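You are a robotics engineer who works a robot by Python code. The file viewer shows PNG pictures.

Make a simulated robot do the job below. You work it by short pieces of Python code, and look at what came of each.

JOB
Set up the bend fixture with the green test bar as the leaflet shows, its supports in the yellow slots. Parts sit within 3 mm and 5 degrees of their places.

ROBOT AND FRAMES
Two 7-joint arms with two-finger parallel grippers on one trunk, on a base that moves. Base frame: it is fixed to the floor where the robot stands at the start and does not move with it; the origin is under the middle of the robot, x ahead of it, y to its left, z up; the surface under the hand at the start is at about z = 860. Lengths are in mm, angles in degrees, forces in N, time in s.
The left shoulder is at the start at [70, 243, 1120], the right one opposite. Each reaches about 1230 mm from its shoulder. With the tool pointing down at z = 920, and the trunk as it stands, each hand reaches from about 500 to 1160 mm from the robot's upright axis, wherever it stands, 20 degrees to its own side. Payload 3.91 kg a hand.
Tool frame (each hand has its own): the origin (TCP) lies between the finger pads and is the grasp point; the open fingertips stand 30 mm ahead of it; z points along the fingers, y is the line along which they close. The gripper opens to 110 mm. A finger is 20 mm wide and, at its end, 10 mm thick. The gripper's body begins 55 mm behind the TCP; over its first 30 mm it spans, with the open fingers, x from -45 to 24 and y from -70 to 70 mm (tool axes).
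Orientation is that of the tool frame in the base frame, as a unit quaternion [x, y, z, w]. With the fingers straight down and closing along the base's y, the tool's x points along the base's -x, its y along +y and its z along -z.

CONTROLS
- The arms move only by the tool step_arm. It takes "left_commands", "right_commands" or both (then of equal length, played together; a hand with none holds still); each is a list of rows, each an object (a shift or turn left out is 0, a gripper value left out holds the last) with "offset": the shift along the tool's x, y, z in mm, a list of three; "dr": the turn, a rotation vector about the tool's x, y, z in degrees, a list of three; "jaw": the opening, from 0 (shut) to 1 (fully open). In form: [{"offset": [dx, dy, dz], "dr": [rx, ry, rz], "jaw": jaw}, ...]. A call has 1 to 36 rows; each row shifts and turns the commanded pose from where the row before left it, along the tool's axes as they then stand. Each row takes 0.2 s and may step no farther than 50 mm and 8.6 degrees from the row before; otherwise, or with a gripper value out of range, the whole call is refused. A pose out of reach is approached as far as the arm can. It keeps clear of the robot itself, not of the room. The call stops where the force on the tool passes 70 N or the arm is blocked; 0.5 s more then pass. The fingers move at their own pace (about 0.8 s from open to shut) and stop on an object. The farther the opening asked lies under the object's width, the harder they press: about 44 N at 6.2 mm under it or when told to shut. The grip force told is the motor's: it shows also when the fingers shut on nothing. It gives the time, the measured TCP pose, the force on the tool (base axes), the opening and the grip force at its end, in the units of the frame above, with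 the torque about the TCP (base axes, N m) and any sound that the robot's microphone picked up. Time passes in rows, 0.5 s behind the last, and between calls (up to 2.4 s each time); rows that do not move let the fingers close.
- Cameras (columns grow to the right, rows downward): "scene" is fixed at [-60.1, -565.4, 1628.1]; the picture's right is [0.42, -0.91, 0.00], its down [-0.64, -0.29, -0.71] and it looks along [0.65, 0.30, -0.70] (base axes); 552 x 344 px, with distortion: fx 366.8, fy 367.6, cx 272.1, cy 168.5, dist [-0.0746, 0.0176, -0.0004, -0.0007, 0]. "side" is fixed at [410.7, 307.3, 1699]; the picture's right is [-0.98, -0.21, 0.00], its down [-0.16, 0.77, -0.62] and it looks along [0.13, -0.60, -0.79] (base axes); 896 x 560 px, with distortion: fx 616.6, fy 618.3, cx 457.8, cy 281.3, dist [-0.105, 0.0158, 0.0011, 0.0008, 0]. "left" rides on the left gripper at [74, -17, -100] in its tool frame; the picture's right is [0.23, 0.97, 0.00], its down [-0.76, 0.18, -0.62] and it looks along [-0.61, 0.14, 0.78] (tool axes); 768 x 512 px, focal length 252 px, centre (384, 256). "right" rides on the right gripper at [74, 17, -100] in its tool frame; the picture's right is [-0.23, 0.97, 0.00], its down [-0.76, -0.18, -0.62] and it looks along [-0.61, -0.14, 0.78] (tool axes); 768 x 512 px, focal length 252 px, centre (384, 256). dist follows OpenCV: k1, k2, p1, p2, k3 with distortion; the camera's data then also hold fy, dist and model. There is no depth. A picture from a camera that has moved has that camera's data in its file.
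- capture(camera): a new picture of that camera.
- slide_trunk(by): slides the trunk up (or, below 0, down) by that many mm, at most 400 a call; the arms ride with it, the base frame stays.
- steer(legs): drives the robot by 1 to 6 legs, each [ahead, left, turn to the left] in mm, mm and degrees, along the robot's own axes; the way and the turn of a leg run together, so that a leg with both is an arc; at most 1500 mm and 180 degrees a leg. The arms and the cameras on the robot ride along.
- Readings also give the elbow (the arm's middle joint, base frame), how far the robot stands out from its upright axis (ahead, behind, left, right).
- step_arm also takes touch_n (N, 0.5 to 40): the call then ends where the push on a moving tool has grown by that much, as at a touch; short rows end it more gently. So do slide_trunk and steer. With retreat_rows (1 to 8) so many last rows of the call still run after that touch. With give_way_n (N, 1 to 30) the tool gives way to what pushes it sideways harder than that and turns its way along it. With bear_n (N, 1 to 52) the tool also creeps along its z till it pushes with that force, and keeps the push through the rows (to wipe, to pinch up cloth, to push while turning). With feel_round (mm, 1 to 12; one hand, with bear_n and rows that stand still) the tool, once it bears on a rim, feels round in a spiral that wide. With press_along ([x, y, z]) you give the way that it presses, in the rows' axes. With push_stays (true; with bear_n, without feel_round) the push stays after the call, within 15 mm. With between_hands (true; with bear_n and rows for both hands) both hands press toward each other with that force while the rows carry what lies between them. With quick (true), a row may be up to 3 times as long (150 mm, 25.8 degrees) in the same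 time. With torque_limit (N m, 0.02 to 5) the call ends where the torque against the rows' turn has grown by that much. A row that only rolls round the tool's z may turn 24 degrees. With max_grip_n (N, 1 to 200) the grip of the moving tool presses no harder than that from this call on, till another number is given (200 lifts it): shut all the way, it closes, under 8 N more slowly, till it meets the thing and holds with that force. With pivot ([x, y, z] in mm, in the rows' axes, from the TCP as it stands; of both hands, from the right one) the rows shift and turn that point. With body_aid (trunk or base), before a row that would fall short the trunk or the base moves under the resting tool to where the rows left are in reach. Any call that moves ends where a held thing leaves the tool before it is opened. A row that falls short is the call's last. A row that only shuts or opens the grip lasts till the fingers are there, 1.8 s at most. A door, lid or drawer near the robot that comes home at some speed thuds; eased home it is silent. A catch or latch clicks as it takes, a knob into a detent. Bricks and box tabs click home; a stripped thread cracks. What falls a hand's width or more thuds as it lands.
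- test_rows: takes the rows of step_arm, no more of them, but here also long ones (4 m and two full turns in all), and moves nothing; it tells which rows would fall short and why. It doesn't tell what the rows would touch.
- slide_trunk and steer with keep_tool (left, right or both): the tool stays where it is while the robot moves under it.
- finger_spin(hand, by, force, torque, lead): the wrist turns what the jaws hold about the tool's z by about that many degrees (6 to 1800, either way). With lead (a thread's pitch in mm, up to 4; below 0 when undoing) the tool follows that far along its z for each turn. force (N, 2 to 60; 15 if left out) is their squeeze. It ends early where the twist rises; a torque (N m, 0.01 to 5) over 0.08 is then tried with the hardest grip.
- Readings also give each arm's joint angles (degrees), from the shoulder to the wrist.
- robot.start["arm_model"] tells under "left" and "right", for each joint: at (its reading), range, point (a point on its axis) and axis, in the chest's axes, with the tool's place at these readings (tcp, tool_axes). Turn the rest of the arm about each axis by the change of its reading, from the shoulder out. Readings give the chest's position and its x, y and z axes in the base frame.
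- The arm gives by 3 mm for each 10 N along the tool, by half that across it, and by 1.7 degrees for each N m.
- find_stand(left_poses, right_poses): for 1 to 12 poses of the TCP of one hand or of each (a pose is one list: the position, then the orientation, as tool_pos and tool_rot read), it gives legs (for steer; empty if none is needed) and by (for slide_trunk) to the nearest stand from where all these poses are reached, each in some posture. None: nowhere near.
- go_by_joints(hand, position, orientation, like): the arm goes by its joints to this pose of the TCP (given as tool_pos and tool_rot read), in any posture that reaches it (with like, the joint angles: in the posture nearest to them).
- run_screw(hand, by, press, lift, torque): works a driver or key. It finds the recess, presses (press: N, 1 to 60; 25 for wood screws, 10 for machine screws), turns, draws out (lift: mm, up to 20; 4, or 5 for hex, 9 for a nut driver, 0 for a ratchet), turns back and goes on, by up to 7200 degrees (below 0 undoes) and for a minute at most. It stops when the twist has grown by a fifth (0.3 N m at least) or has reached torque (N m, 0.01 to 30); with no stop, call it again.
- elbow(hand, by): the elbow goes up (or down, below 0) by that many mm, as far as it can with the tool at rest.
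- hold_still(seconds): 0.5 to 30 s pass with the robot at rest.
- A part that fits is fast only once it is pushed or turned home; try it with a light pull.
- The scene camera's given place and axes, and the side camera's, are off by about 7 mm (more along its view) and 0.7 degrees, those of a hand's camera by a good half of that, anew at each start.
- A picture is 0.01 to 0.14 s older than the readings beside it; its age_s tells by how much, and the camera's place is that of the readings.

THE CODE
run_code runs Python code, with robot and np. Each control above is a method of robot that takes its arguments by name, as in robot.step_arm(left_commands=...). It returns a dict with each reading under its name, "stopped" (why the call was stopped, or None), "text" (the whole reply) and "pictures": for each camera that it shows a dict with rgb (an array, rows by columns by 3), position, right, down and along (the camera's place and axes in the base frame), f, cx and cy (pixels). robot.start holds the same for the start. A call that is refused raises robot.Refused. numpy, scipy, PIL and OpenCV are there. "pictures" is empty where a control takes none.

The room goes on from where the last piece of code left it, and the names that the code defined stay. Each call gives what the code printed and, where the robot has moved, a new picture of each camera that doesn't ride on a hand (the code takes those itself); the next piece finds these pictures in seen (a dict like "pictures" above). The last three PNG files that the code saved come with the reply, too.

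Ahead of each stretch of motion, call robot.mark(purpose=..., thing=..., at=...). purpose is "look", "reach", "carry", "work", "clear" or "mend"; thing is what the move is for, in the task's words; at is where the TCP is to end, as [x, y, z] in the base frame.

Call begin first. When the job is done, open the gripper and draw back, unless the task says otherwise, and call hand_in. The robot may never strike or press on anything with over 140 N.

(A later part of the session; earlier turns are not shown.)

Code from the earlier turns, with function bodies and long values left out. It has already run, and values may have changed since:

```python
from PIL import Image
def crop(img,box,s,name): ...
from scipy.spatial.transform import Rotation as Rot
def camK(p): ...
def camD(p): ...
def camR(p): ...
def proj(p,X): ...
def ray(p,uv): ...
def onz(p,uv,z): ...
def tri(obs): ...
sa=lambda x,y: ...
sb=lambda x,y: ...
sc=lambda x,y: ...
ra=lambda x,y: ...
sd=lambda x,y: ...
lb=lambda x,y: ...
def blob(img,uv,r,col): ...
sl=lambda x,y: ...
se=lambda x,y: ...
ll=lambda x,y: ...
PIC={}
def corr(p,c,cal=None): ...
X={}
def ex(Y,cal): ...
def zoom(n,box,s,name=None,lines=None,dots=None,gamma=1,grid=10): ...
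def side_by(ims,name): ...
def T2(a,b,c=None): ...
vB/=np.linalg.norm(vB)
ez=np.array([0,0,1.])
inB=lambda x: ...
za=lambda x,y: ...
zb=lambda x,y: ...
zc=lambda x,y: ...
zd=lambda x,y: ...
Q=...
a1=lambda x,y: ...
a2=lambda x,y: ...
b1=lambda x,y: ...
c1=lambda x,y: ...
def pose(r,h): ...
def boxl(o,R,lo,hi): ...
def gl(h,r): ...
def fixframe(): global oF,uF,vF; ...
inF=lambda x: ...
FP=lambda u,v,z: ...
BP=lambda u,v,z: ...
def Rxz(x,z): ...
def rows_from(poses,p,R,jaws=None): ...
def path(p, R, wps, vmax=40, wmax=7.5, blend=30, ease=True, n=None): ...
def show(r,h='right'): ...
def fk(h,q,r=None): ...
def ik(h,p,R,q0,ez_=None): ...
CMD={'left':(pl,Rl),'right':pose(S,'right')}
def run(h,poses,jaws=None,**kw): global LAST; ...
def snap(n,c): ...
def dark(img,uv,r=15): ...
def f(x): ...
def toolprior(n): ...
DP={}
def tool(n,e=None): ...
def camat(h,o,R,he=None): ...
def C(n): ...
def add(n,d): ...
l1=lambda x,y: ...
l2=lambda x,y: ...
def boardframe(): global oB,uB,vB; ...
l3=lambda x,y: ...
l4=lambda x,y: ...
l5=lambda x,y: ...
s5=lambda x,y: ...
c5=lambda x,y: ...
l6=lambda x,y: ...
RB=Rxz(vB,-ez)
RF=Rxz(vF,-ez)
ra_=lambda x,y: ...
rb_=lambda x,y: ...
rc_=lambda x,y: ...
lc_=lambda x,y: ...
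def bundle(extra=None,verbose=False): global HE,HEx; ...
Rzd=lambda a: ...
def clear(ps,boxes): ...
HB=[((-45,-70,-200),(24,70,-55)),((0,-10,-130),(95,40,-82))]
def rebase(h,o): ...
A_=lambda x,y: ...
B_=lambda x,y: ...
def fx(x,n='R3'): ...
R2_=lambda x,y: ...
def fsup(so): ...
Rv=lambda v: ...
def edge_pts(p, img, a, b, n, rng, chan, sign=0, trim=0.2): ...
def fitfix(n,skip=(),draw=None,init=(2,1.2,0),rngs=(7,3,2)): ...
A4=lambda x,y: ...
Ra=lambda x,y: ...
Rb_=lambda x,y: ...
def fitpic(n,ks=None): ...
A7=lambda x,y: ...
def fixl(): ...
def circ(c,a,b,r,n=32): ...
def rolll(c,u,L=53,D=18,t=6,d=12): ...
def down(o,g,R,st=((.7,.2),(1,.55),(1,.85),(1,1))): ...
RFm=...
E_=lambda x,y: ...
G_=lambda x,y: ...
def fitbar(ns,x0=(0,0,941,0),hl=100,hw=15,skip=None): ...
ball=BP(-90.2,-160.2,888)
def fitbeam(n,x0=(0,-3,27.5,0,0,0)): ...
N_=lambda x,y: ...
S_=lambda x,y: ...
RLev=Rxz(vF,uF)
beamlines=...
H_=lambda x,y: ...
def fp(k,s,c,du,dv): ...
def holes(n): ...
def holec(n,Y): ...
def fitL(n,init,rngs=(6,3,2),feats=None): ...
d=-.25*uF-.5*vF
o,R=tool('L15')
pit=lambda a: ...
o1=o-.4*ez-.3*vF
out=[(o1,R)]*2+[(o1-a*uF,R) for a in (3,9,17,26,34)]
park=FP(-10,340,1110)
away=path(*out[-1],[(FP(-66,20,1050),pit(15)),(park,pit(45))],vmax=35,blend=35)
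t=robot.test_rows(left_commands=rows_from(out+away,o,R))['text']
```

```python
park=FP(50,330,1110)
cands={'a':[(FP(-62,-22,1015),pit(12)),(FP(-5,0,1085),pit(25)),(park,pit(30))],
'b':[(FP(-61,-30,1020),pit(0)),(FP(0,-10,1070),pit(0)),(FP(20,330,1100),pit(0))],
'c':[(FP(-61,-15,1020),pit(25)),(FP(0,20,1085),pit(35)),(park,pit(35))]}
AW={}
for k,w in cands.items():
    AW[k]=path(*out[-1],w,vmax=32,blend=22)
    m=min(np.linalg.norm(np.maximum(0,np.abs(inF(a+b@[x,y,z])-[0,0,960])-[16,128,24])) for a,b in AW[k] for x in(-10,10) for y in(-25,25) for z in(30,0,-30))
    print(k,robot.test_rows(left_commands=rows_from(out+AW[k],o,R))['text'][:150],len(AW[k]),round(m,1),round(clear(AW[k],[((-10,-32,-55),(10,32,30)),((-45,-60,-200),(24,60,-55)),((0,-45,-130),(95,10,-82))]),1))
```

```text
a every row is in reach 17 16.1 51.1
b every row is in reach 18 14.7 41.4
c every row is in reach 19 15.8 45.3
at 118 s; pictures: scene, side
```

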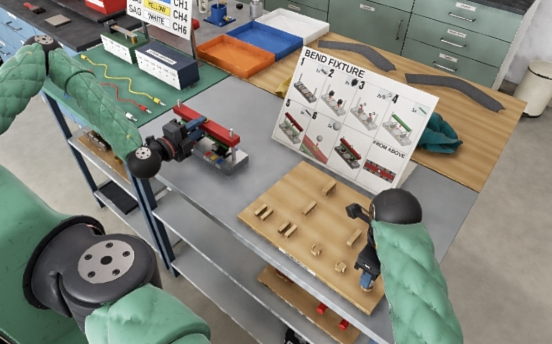

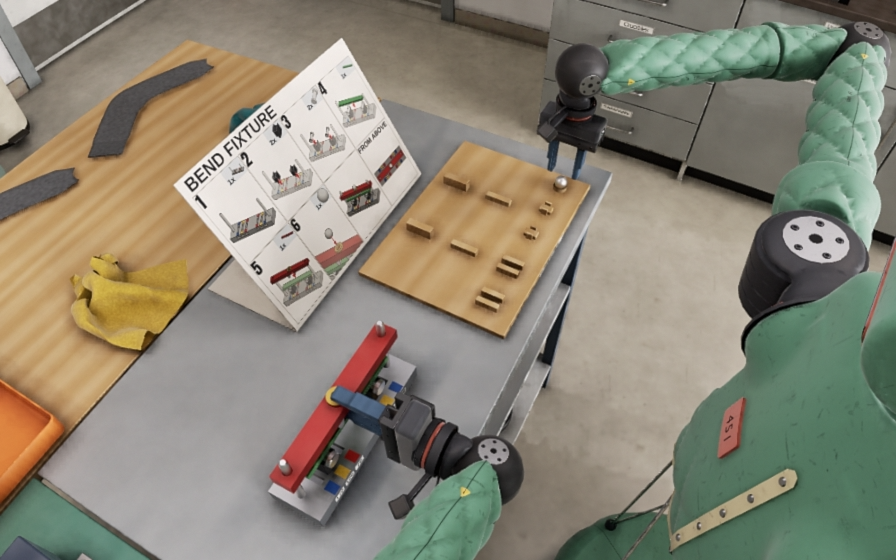

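```python
park=FP(20,330,1100)
robot.mark(purpose='clear',thing='red loading beam',at=park.tolist())
r=run('left',out[:2],jaws=[30.2/110,None]); snap('L16','left')
if np.linalg.norm(r['left_ft_force'])<2.5 and r['left_opening']>28.5:
    r=run('left',out[2:]); snap('L17','left')
zoom('L16',(290,130,470,310),5,'a.png',gamma=.7)
```

```text
miss [-1.7  -0.3   0.17] [ 0.23 -0.08  0.69]
t 118.3 stopped None pos [607.2 -24.5 968.4] B [-38.23 452.05 968.4 ] F [-28.32  -1.57 968.4 ] 
 open 29.5 grip 0.0 F [0.7, 0.1, 0.7] T [-0.01, -0.01, -0.03] 
 q [91.3, 30.1, -113.2, 139.0, -15.1, -96.6, 15.7] elbow [556.8, 481.8, 1116.2] chest [6.1, -3.1, 1116.9]
miss [-2.19 -1.84 -0.03] [ 0.23 -0.08  0.69]
t 119.7 stopped None pos [573.9 -17.1 968.2] B [-72.26 449.8  968.2 ] F [-62.4   -3.19 968.2 ] 
 open 29.5 grip 0.1 F [-0.1, -0.1, 0.0] T [-0.01, 0.0, -0.03] 
 q [90.7, 29.9, -114.3, 142.5, -16.5, -100.5, 15.2] elbow [555.6, 481.2, 1111.2] chest [6.0, -4.0, 1119.2]
at 120 s; pictures: scene, side, L16.png, L17.png, a.png
```

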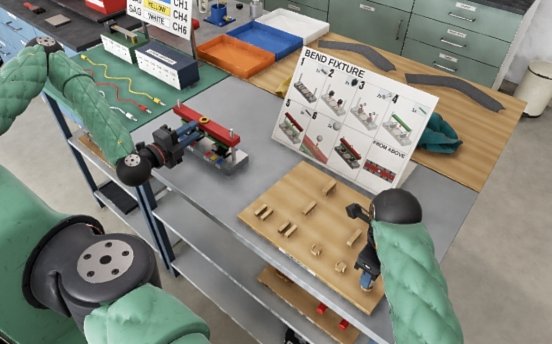

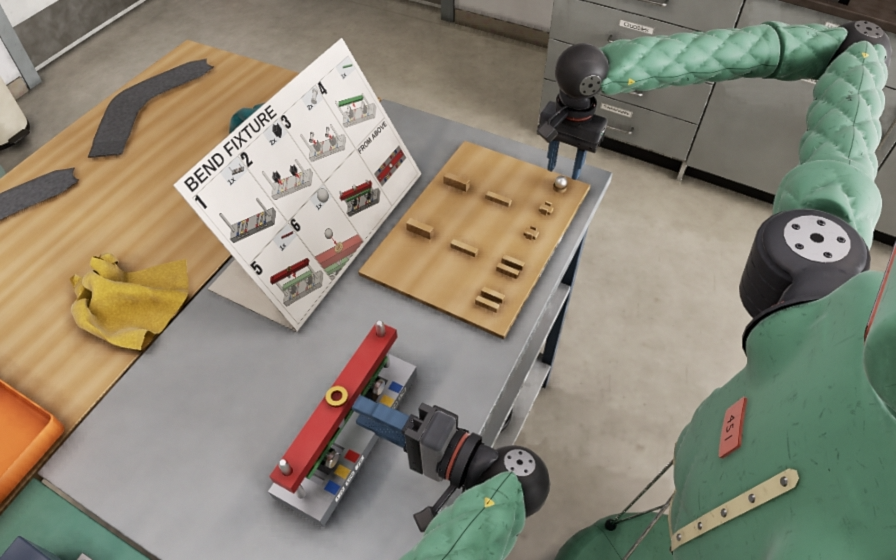

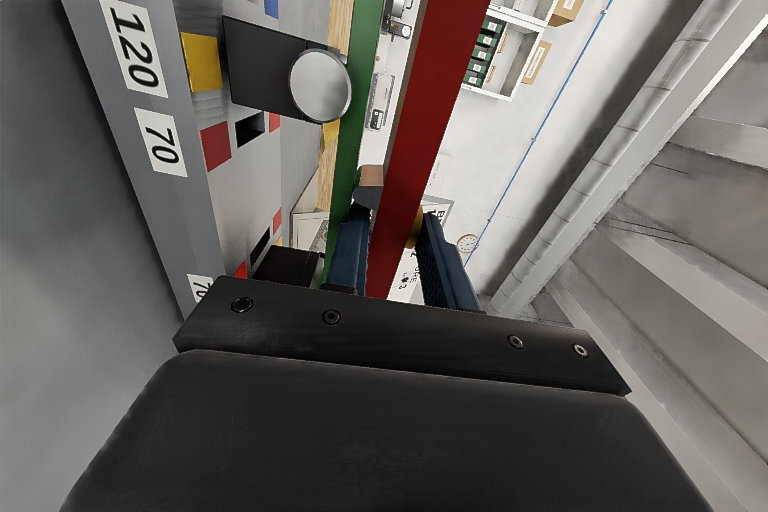

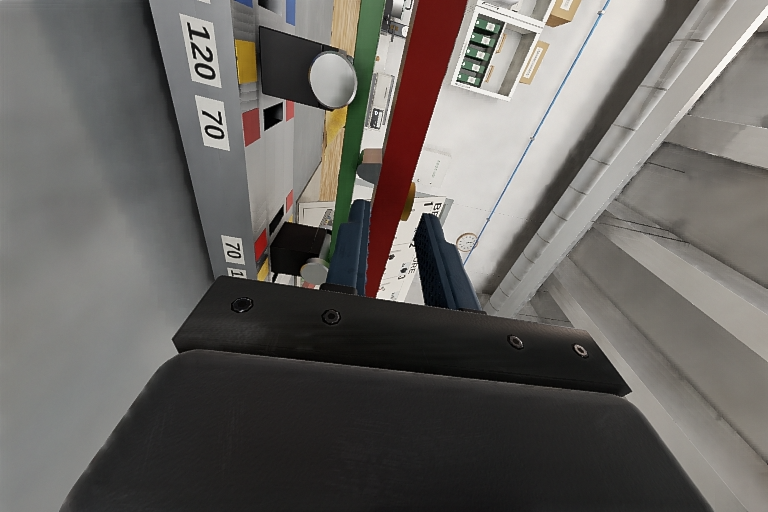

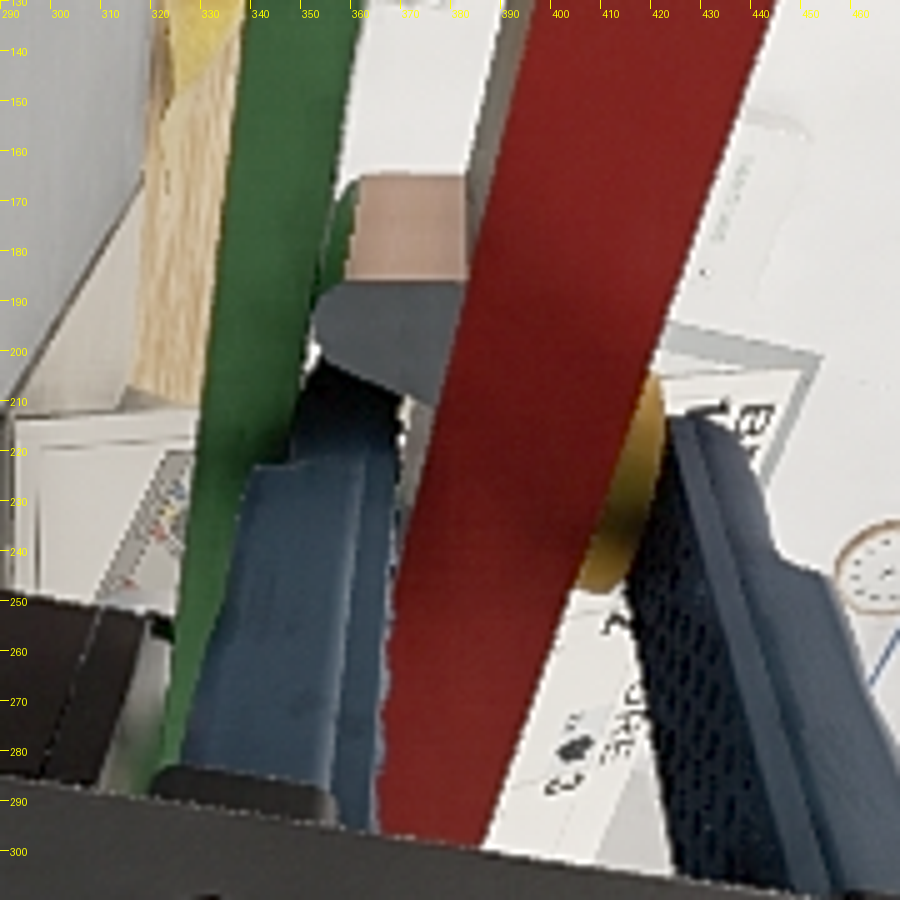

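```python
p,R=CMD['left']
ps=path(p,R,[(FP(-60,-30,1020),RLev),(FP(0,-10,1075),RLev),(park,RLev)],vmax=32,blend=22)
t=robot.test_rows(left_commands=rows_from(ps,p,R))['text']; print(t)
if 'every row' in t:
    r=run('left',ps,jaws=[None]*(len(ps)-5)+[1]*5)
snap('R28','right'); snap('side18','side'); snap('scene18','scene')
def balll(n,c,r_=12.5):
    d=c-C(n)['position']; d/=np.linalg.norm(d); a=np.cross(d,vB); a/=np.linalg.norm(a); return [circ(c,a,np.cross(d,a),r_)]
zoom('R28',(345,160,430,240),11,'a.png',lines=balll('R28',ball),dots=[X['bC'],ball])
Image.fromarray(PIC['R28'][0]['rgb']).save('c.png')
ringl=[circ(FP(0,0,982),uF,vF,r_) for r_ in(8,14)]
zoom('side18',(260,310,425,530),5,'b.png',lines=ringl+fixl()+boxl(FP(0,0,932),RFm,(-15,-100,0),(15,100,10)))
```

```text
every row is in reach
miss [-5.73 -0.58 -0.9 ] [-0.23  0.03  0.77]
t 124.0 stopped None pos [ 735.3  282.1 1099.1] B [  -1.44  782.3  1099.1 ] F [  14.62  327.93 1099.1 ] 
 open 110.1 grip 0.1 F [-1.0, -0.4, -0.2] T [-0.01, 0.03, 0.0] 
 q [104.1, 71.7, -108.1, 132.8, -6.6, -46.2, 9.5] elbow [271.5, 745.0, 1158.0] chest [4.7, 0.2, 1117.9]
at 124 s; pictures: scene, side, a.png, c.png, b.png
```

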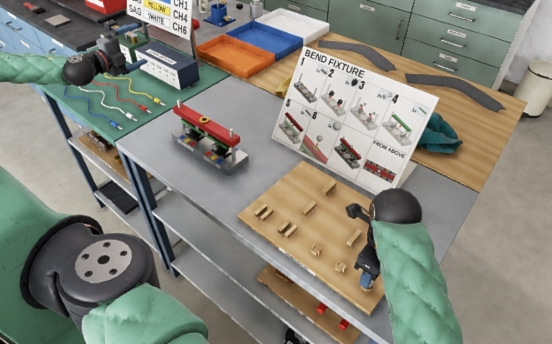

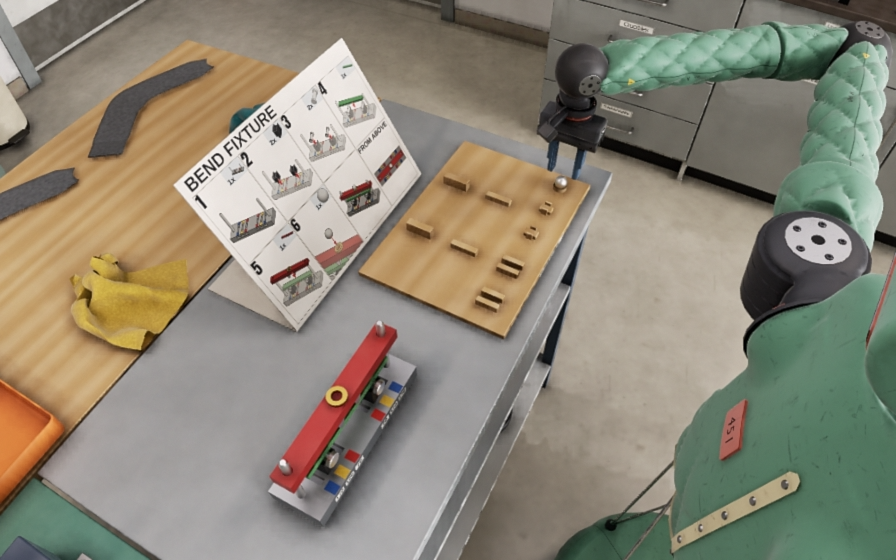

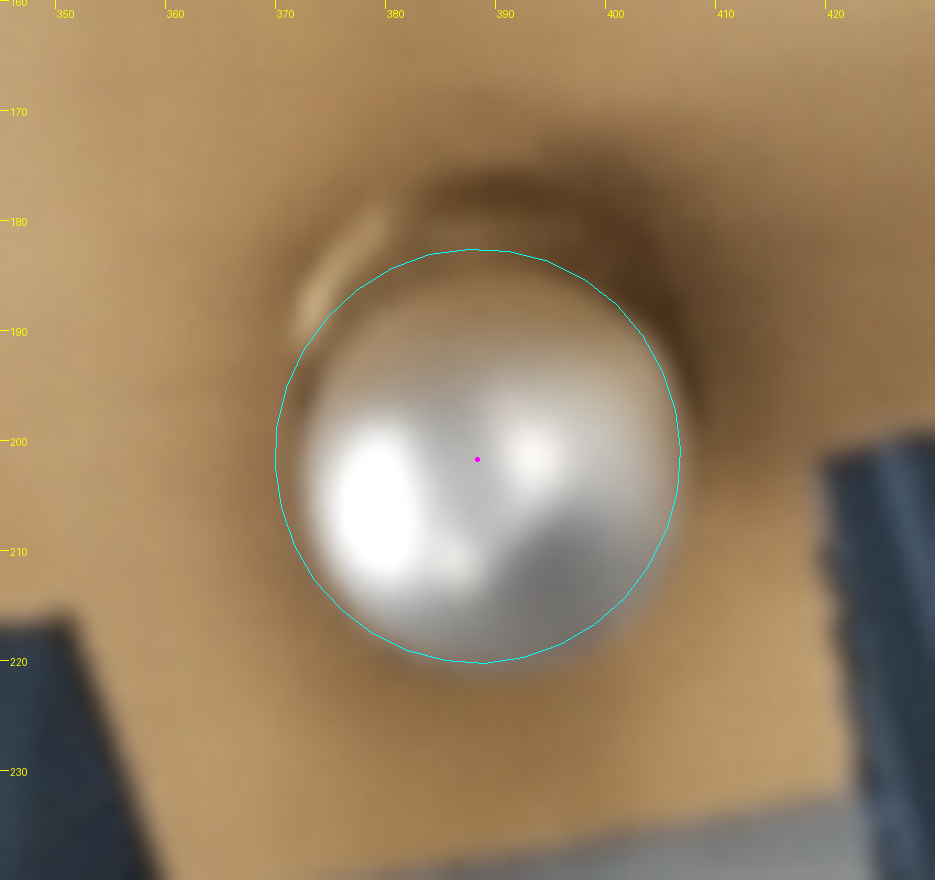

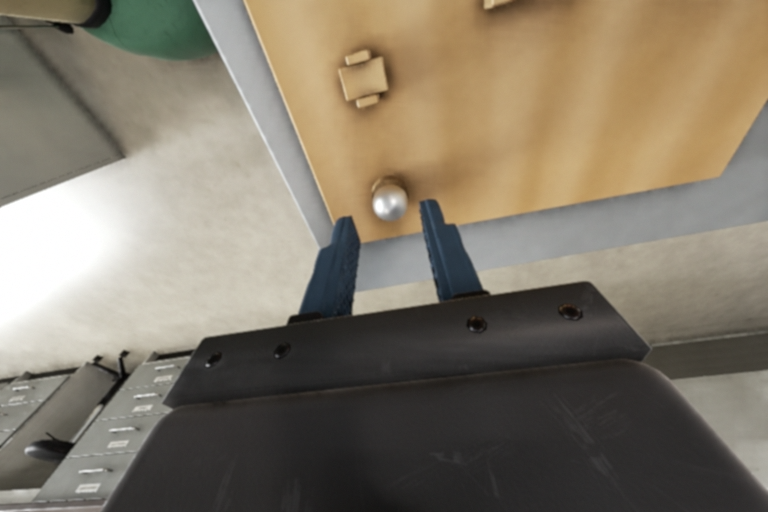

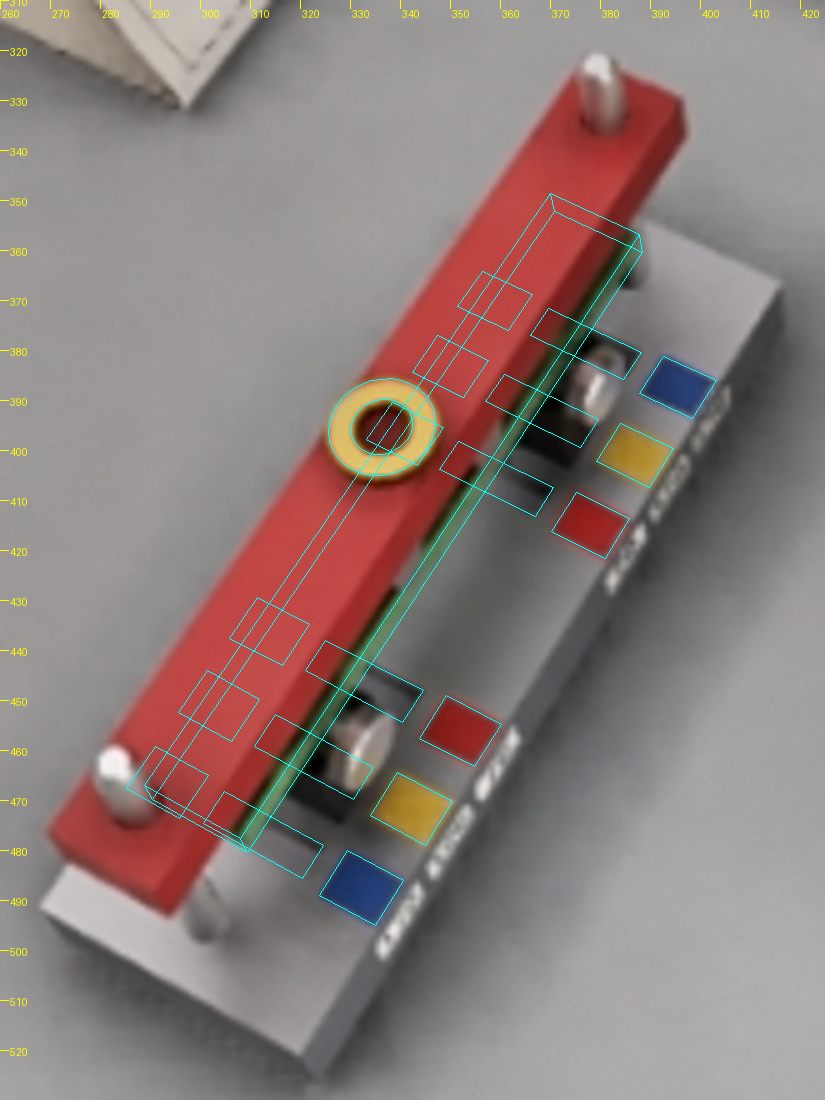

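```python
DP['R28']=np.r_[.5*vB,0,0,0]
xb_,res=tri([(C('R28'),np.array((390.2,202.8))),(C('R16'),np.array((406.8,282.6))),(C('side'),np.array(Q['ball'][0])),(C('scene'),np.array(Q['ball'][1]))]); print(inB(xb_),res)
o,R=tool('R28'); print(o,tool('R27')[0],CMD['right'][0])
zb_=887.2; bc=onz(C('R28'),(390.2,202.8),zb_); print(R.T@(bc-o))
CMD['right']=(o,R); g=bc+24*ez
robot.mark(purpose='reach',thing='ball',at=g.tolist())
ps=down(o,g,RB,((.7,.2),(1,.5),(1,.78),(1,.94),(1,1)))
r=run('right',ps+[ps[-1]]*2,jaws=[None]*6+[0]); snap('R29','right')
if 21<r['right_opening']<26:
    p,R=CMD['right']; robot.mark(purpose='carry',thing='ball',at=FP(0,0,1015).tolist())
    r=run('right',[(p+z*ez,R) for z in(3,9,18,26)]); snap('R30','right')
    side_by([zoom(n,(340,180,440,280),7,gamma=.7,lines=balll(n,tool(n)[0]+tool(n)[1]@[0,-.3,24],12)) for n in('R29','R30')],'a.png')
```

```text
[ -89.69 -160.54  888.63] [array([-0.8,  0.3]), array([ 0.7, -0.5]), array([-0.3, -0.4]), array([ 0.2, -0.1])]
[ 384.83 -597.68  943.97] [ 383.89 -597.93  944.54] [ 385.27 -597.48  943.  ]
[-0.84  1.43 56.76]
miss [-0.55 -0.46  0.7 ] [-0.14 -0.39  0.28]
t 126.8 stopped None pos [ 385.4 -599.1  911.9] B [ -89.62 -161.72  911.9 ] F [ -91.17 -614.27  911.9 ] 
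 open 22.2 grip 44.2 F [2.5, 1.2, 1.3] T [0.02, -0.07, 0.0] 
 q [79.9, 111.8, -84.6, 134.8, -90.6, 84.1, -50.7] elbow [-91.7, -758.2, 1153.1] chest [5.0, 0.6, 1118.0]
miss [-1.65 -0.46  0.3 ] [-0.18 -0.14  0.28]
t 128.2 stopped None pos [ 384.3 -599.1  937.5] B [ -90.68 -162.03  937.5 ] F [ -92.24 -614.56  937.5 ] 
 open 22.2 grip 43.7 F [0.6, -0.3, -0.9] T [0.0, -0.02, 0.02] 
 q [81.2, 112.0, -81.7, 134.8, -88.0, 87.5, -50.9] elbow [-94.1, -758.9, 1150.7] chest [5.8, -1.2, 1116.9]
at 128 s; pictures: scene, side, R29.png, R30.png, a.png
```

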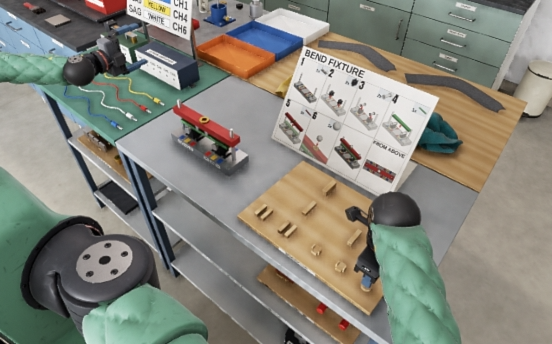

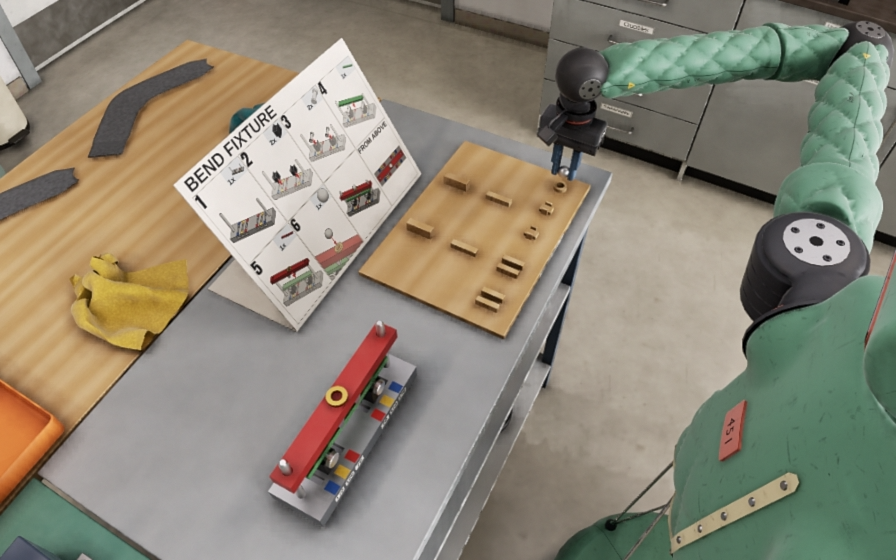

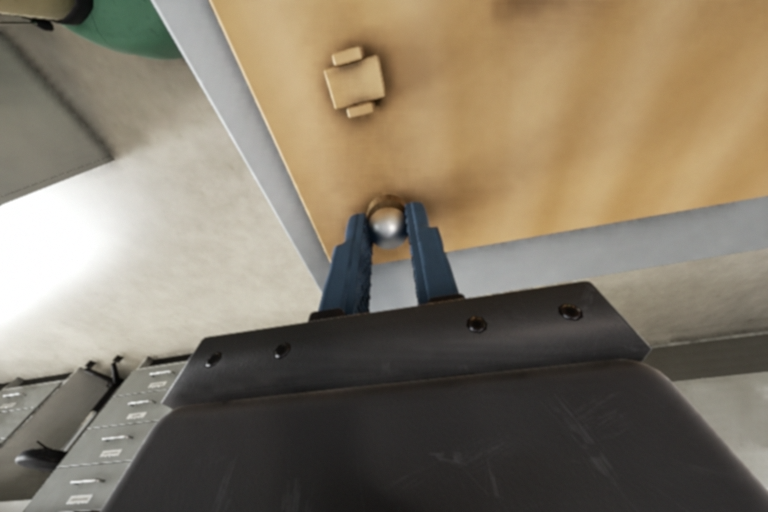

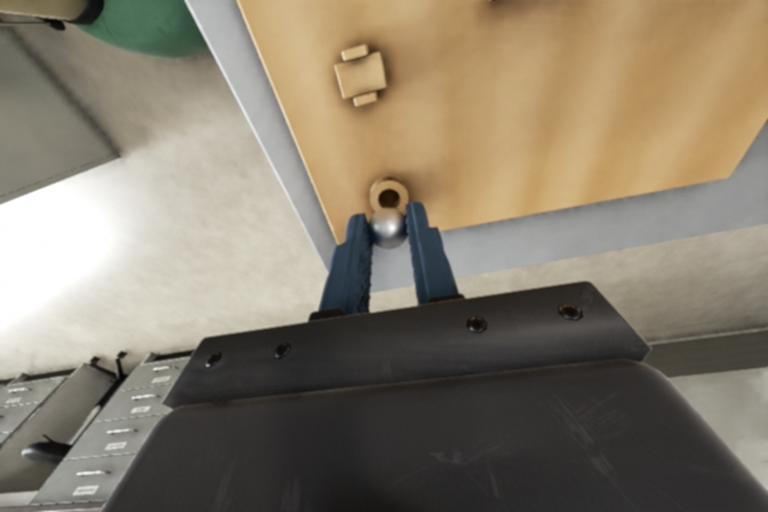

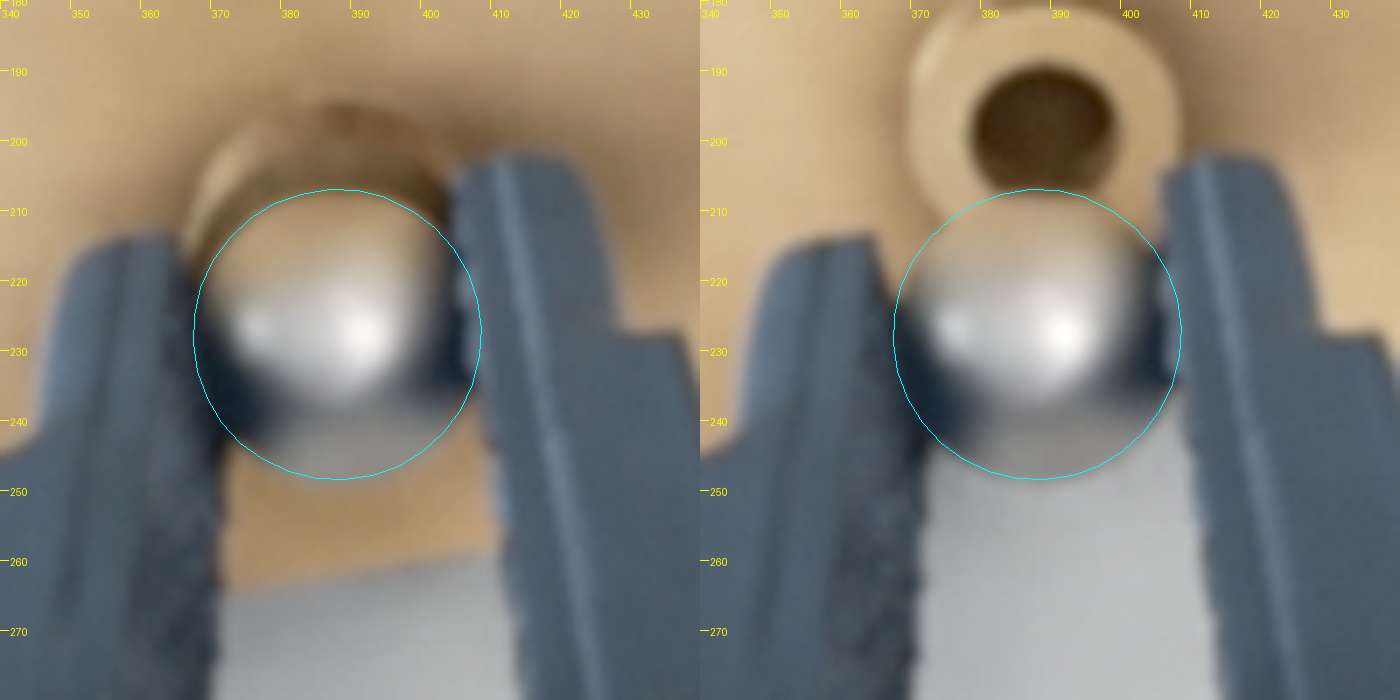

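```python
p,R=CMD['right']
ps=path(p,R,[(p+[8,25,45],R),(FP(-35,-170,1062),RF),(FP(0,0,1060),RF),(FP(0,0,1031),RF)],vmax=36,blend=35)
print(len(ps),clear(ps,HB+[((-13,-28,-55),(13,28,37))]))
t=robot.test_rows(right_commands=rows_from(ps,p,R))['text']; print(t)
if 'every row' in t:
    r=run('right',ps); snap('R31','right')
    o,R=fitfix('R31',init=(1.2,1.8,0)); print('ball F',inF(o+R@[0,-.3,24]))
    beamF=boxl(FP(0,0,956),RFm,(-16,-128,0),(16,128,20))
    zoom('R31',(335,165,455,275),8,'a.png',gamma=.7,lines=balll('R31',o+R@[0,-.3,24],12)+ringl+beamF)
```

```text
21 17.323093760520578
every row is in reach
miss [-3.54 -0.56 -0.1 ] [ 0.07 -0.09 -0.06]
t 133.7 stopped None pos [ 631.4  -31.  1030.9] B [ -13.17  452.62 1030.9 ] F [  -3.26   -1.47 1030.9 ] 
 open 22.2 grip 43.9 F [-0.1, 0.1, -0.6] T [-0.01, 0.0, -0.05] 
 q [93.1, 34.7, -81.1, 118.2, -83.1, 97.9, 9.2] elbow [536.0, -519.6, 1151.8] chest [9.6, 3.2, 1118.9]
R31 79 e [ 1.08  2.28  0.61  0.07 -0.02 -0.08] rms 0.1713695234544025 tool F [  -2.7     0.61 1030.96]
ball F [  -2.97    0.69 1006.96]
at 134 s; pictures: scene, side, R31.png, a.png
```

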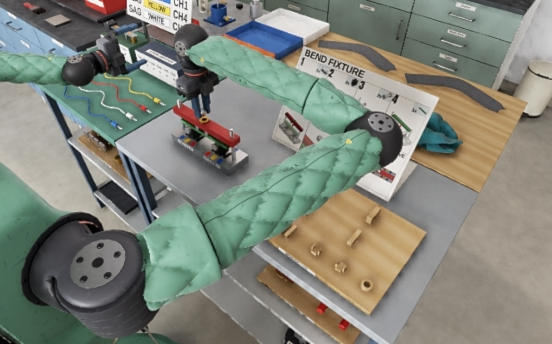

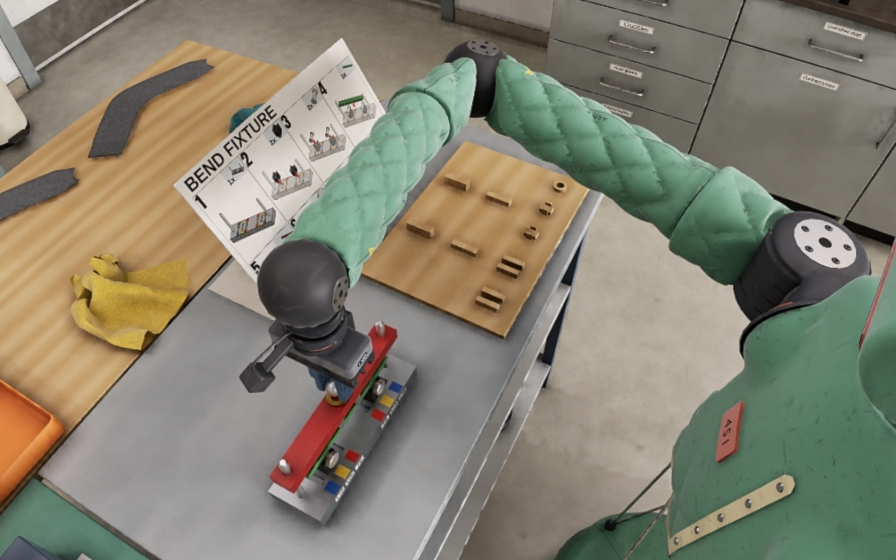

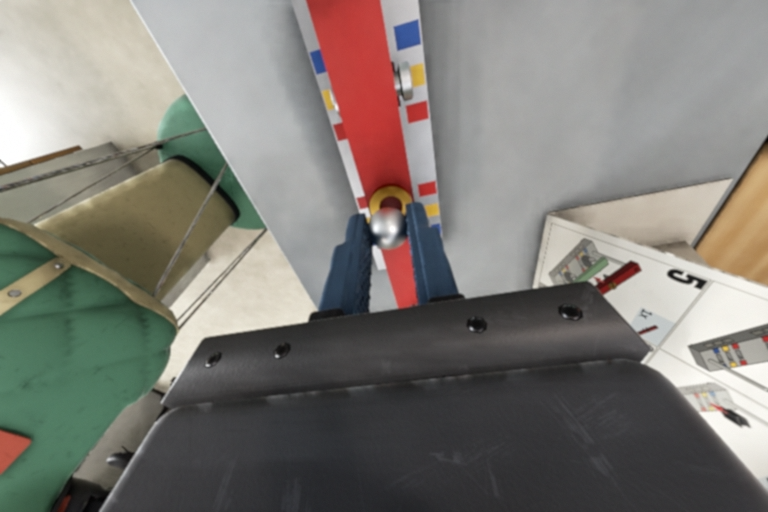

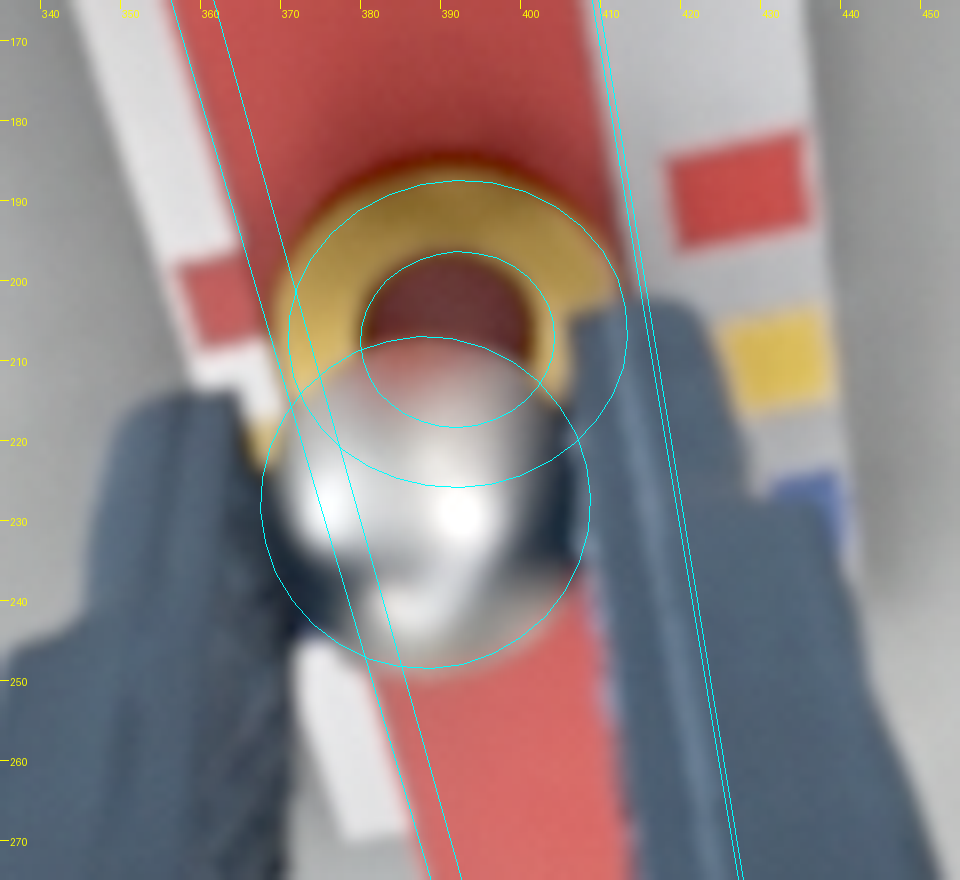

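```python
o,R=tool('R31'); CMD['right']=(o,R); d=2.2*uF-.5*vF
r=run('right',[(o+d-z*ez,R) for z in(3,8,12,14,15.5,17,18)],touch_n=3); snap('R32','right')
o,R=fitfix('R32',init=(1.2,1.8,0)); print('ball F',inF(o+R@[0,-.3,24]))
zoom('R32',(335,165,455,275),8,'a.png',gamma=.7,lines=balll('R32',FP(-.8,0,991.4),12)+[circ(FP(-.8,0,982),uF,vF,14)])
```

```text
miss [ 0.62 -1.1   0.84] [-0.    0.09 -0.04]
t 136.0 stopped stopped in row 7 (right hand): the force on the tool changed by as much as was asked; the commanded pose now lies on the row's line, as far along as the tool got pos [ 635.1  -31.3 1013.8] B [  -9.54  453.37 1013.8 ] F [   0.38   -0.79 1013.8 ] 
 open 22.2 grip 44.1 F [-1.7, 1.1, 2.3] T [0.0, 0.05, -0.02] 
 q [92.0, 34.9, -81.7, 118.1, -84.5, 97.2, 8.7] elbow [533.8, -521.5, 1142.3] chest [9.3, 3.3, 1118.9]
R32 60 e [ 1.3   1.29  0.35  0.02 -0.04 -0.14] rms 0.18893812340431093 tool F [   1.15    0.05 1014.36]
ball F [  0.85   0.12 990.37]
at 136 s; pictures: scene, side, R32.png, a.png
```

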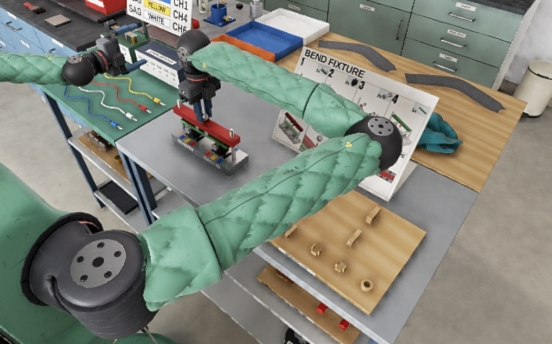

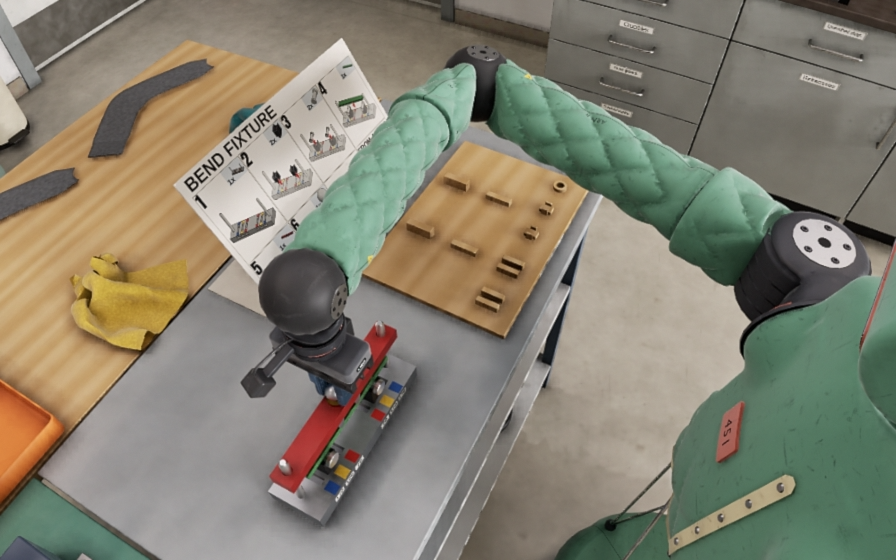

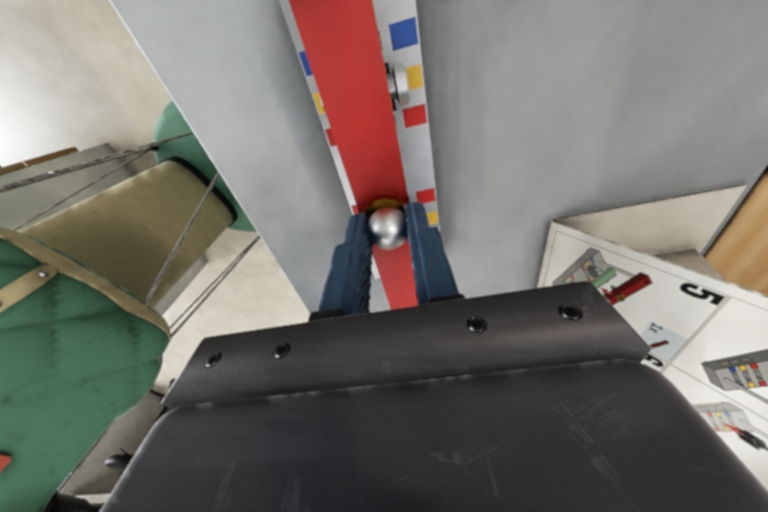

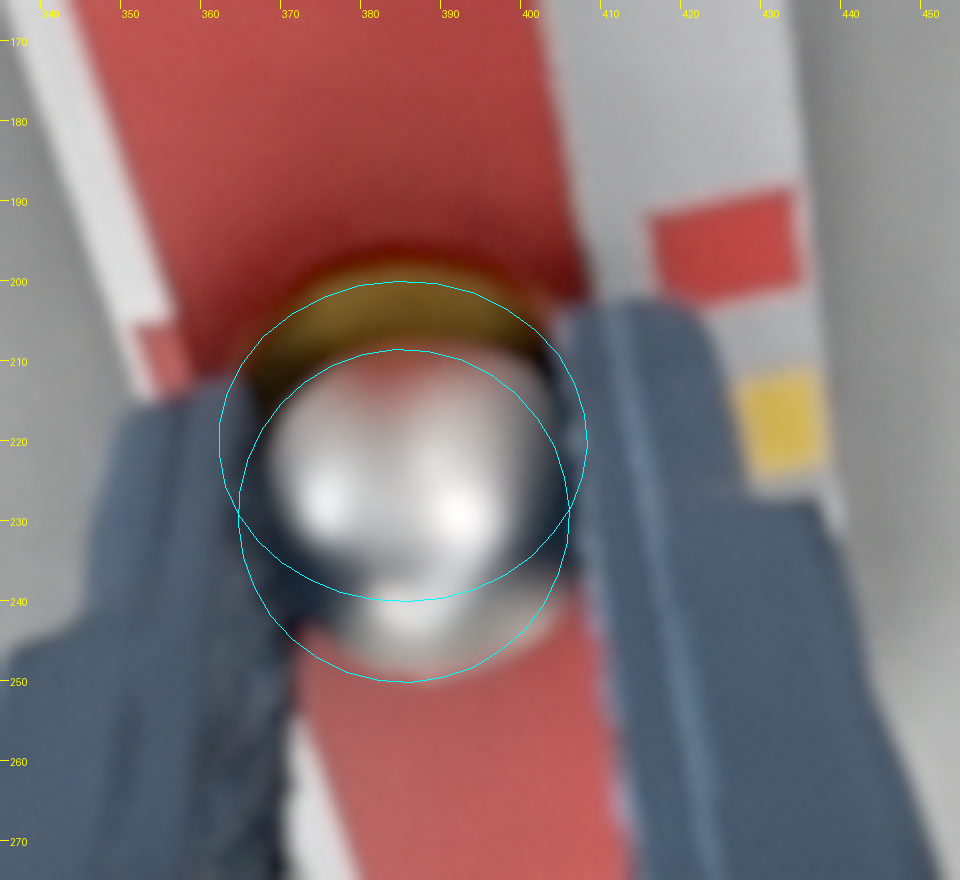

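```python
o,R=tool('R32'); CMD['right']=(o,R)
end=FP(-70,-260,1130)
robot.mark(purpose='clear',thing='ball',at=end.tolist())
o1=o-.6*uF
ps=[(o1,R)]*3+path(o1,R,[(o1+80*ez,R),(end,R)],vmax=30,blend=35)
t=robot.test_rows(right_commands=rows_from(ps,o,R))['text']; print(t,len(ps))
if 'every row' in t:
    r=run('right',ps,jaws=[30/110,38/110]+[None]*6+[1]*(len(ps)-8))
snap('sideE','side'); snap('sceneE','scene'); snap('RE','right'); snap('LE','left')
barF=boxl(FP(0,0,932),RFm,(-15,-100,0),(15,100,10))
side_by([zoom('sideE',(260,310,425,530),5,lines=balll('sideE',FP(0,0,991),12)+beamF),zoom('sceneE',(165,88,260,185),9,lines=balll('sceneE',FP(0,0,991),12)+barF)],'a.png')
side_by([zoom(n,(280,450,345,500),8) for n in('side11','sideE')]+[zoom(n,(365,340,405,405),6) for n in('side11','sideE')],'b.png')
side_by([zoom(n,(170,110,245,165),10,gamma=.7) for n in('scene11','sceneE')],'c.png')
```

```text
every row is in reach 17
miss [-2.41 -0.83 -1.6 ] [-0.01  0.02  0.03]
t 140.8 stopped None pos [ 496.6 -263.7 1128.4] B [ -77.15  191.41 1128.4 ] F [ -72.11 -261.44 1128.4 ] 
 open 109.5 grip 0.1 F [0.1, -0.5, -0.2] T [0.03, 0.02, 0.01] 
 q [98.3, 64.4, -70.2, 135.4, -67.7, 105.8, -0.1] elbow [330.0, -713.7, 1170.2] chest [7.6, 1.1, 1118.5]
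at 141 s; pictures: scene, side, a.png, b.png, c.png
```

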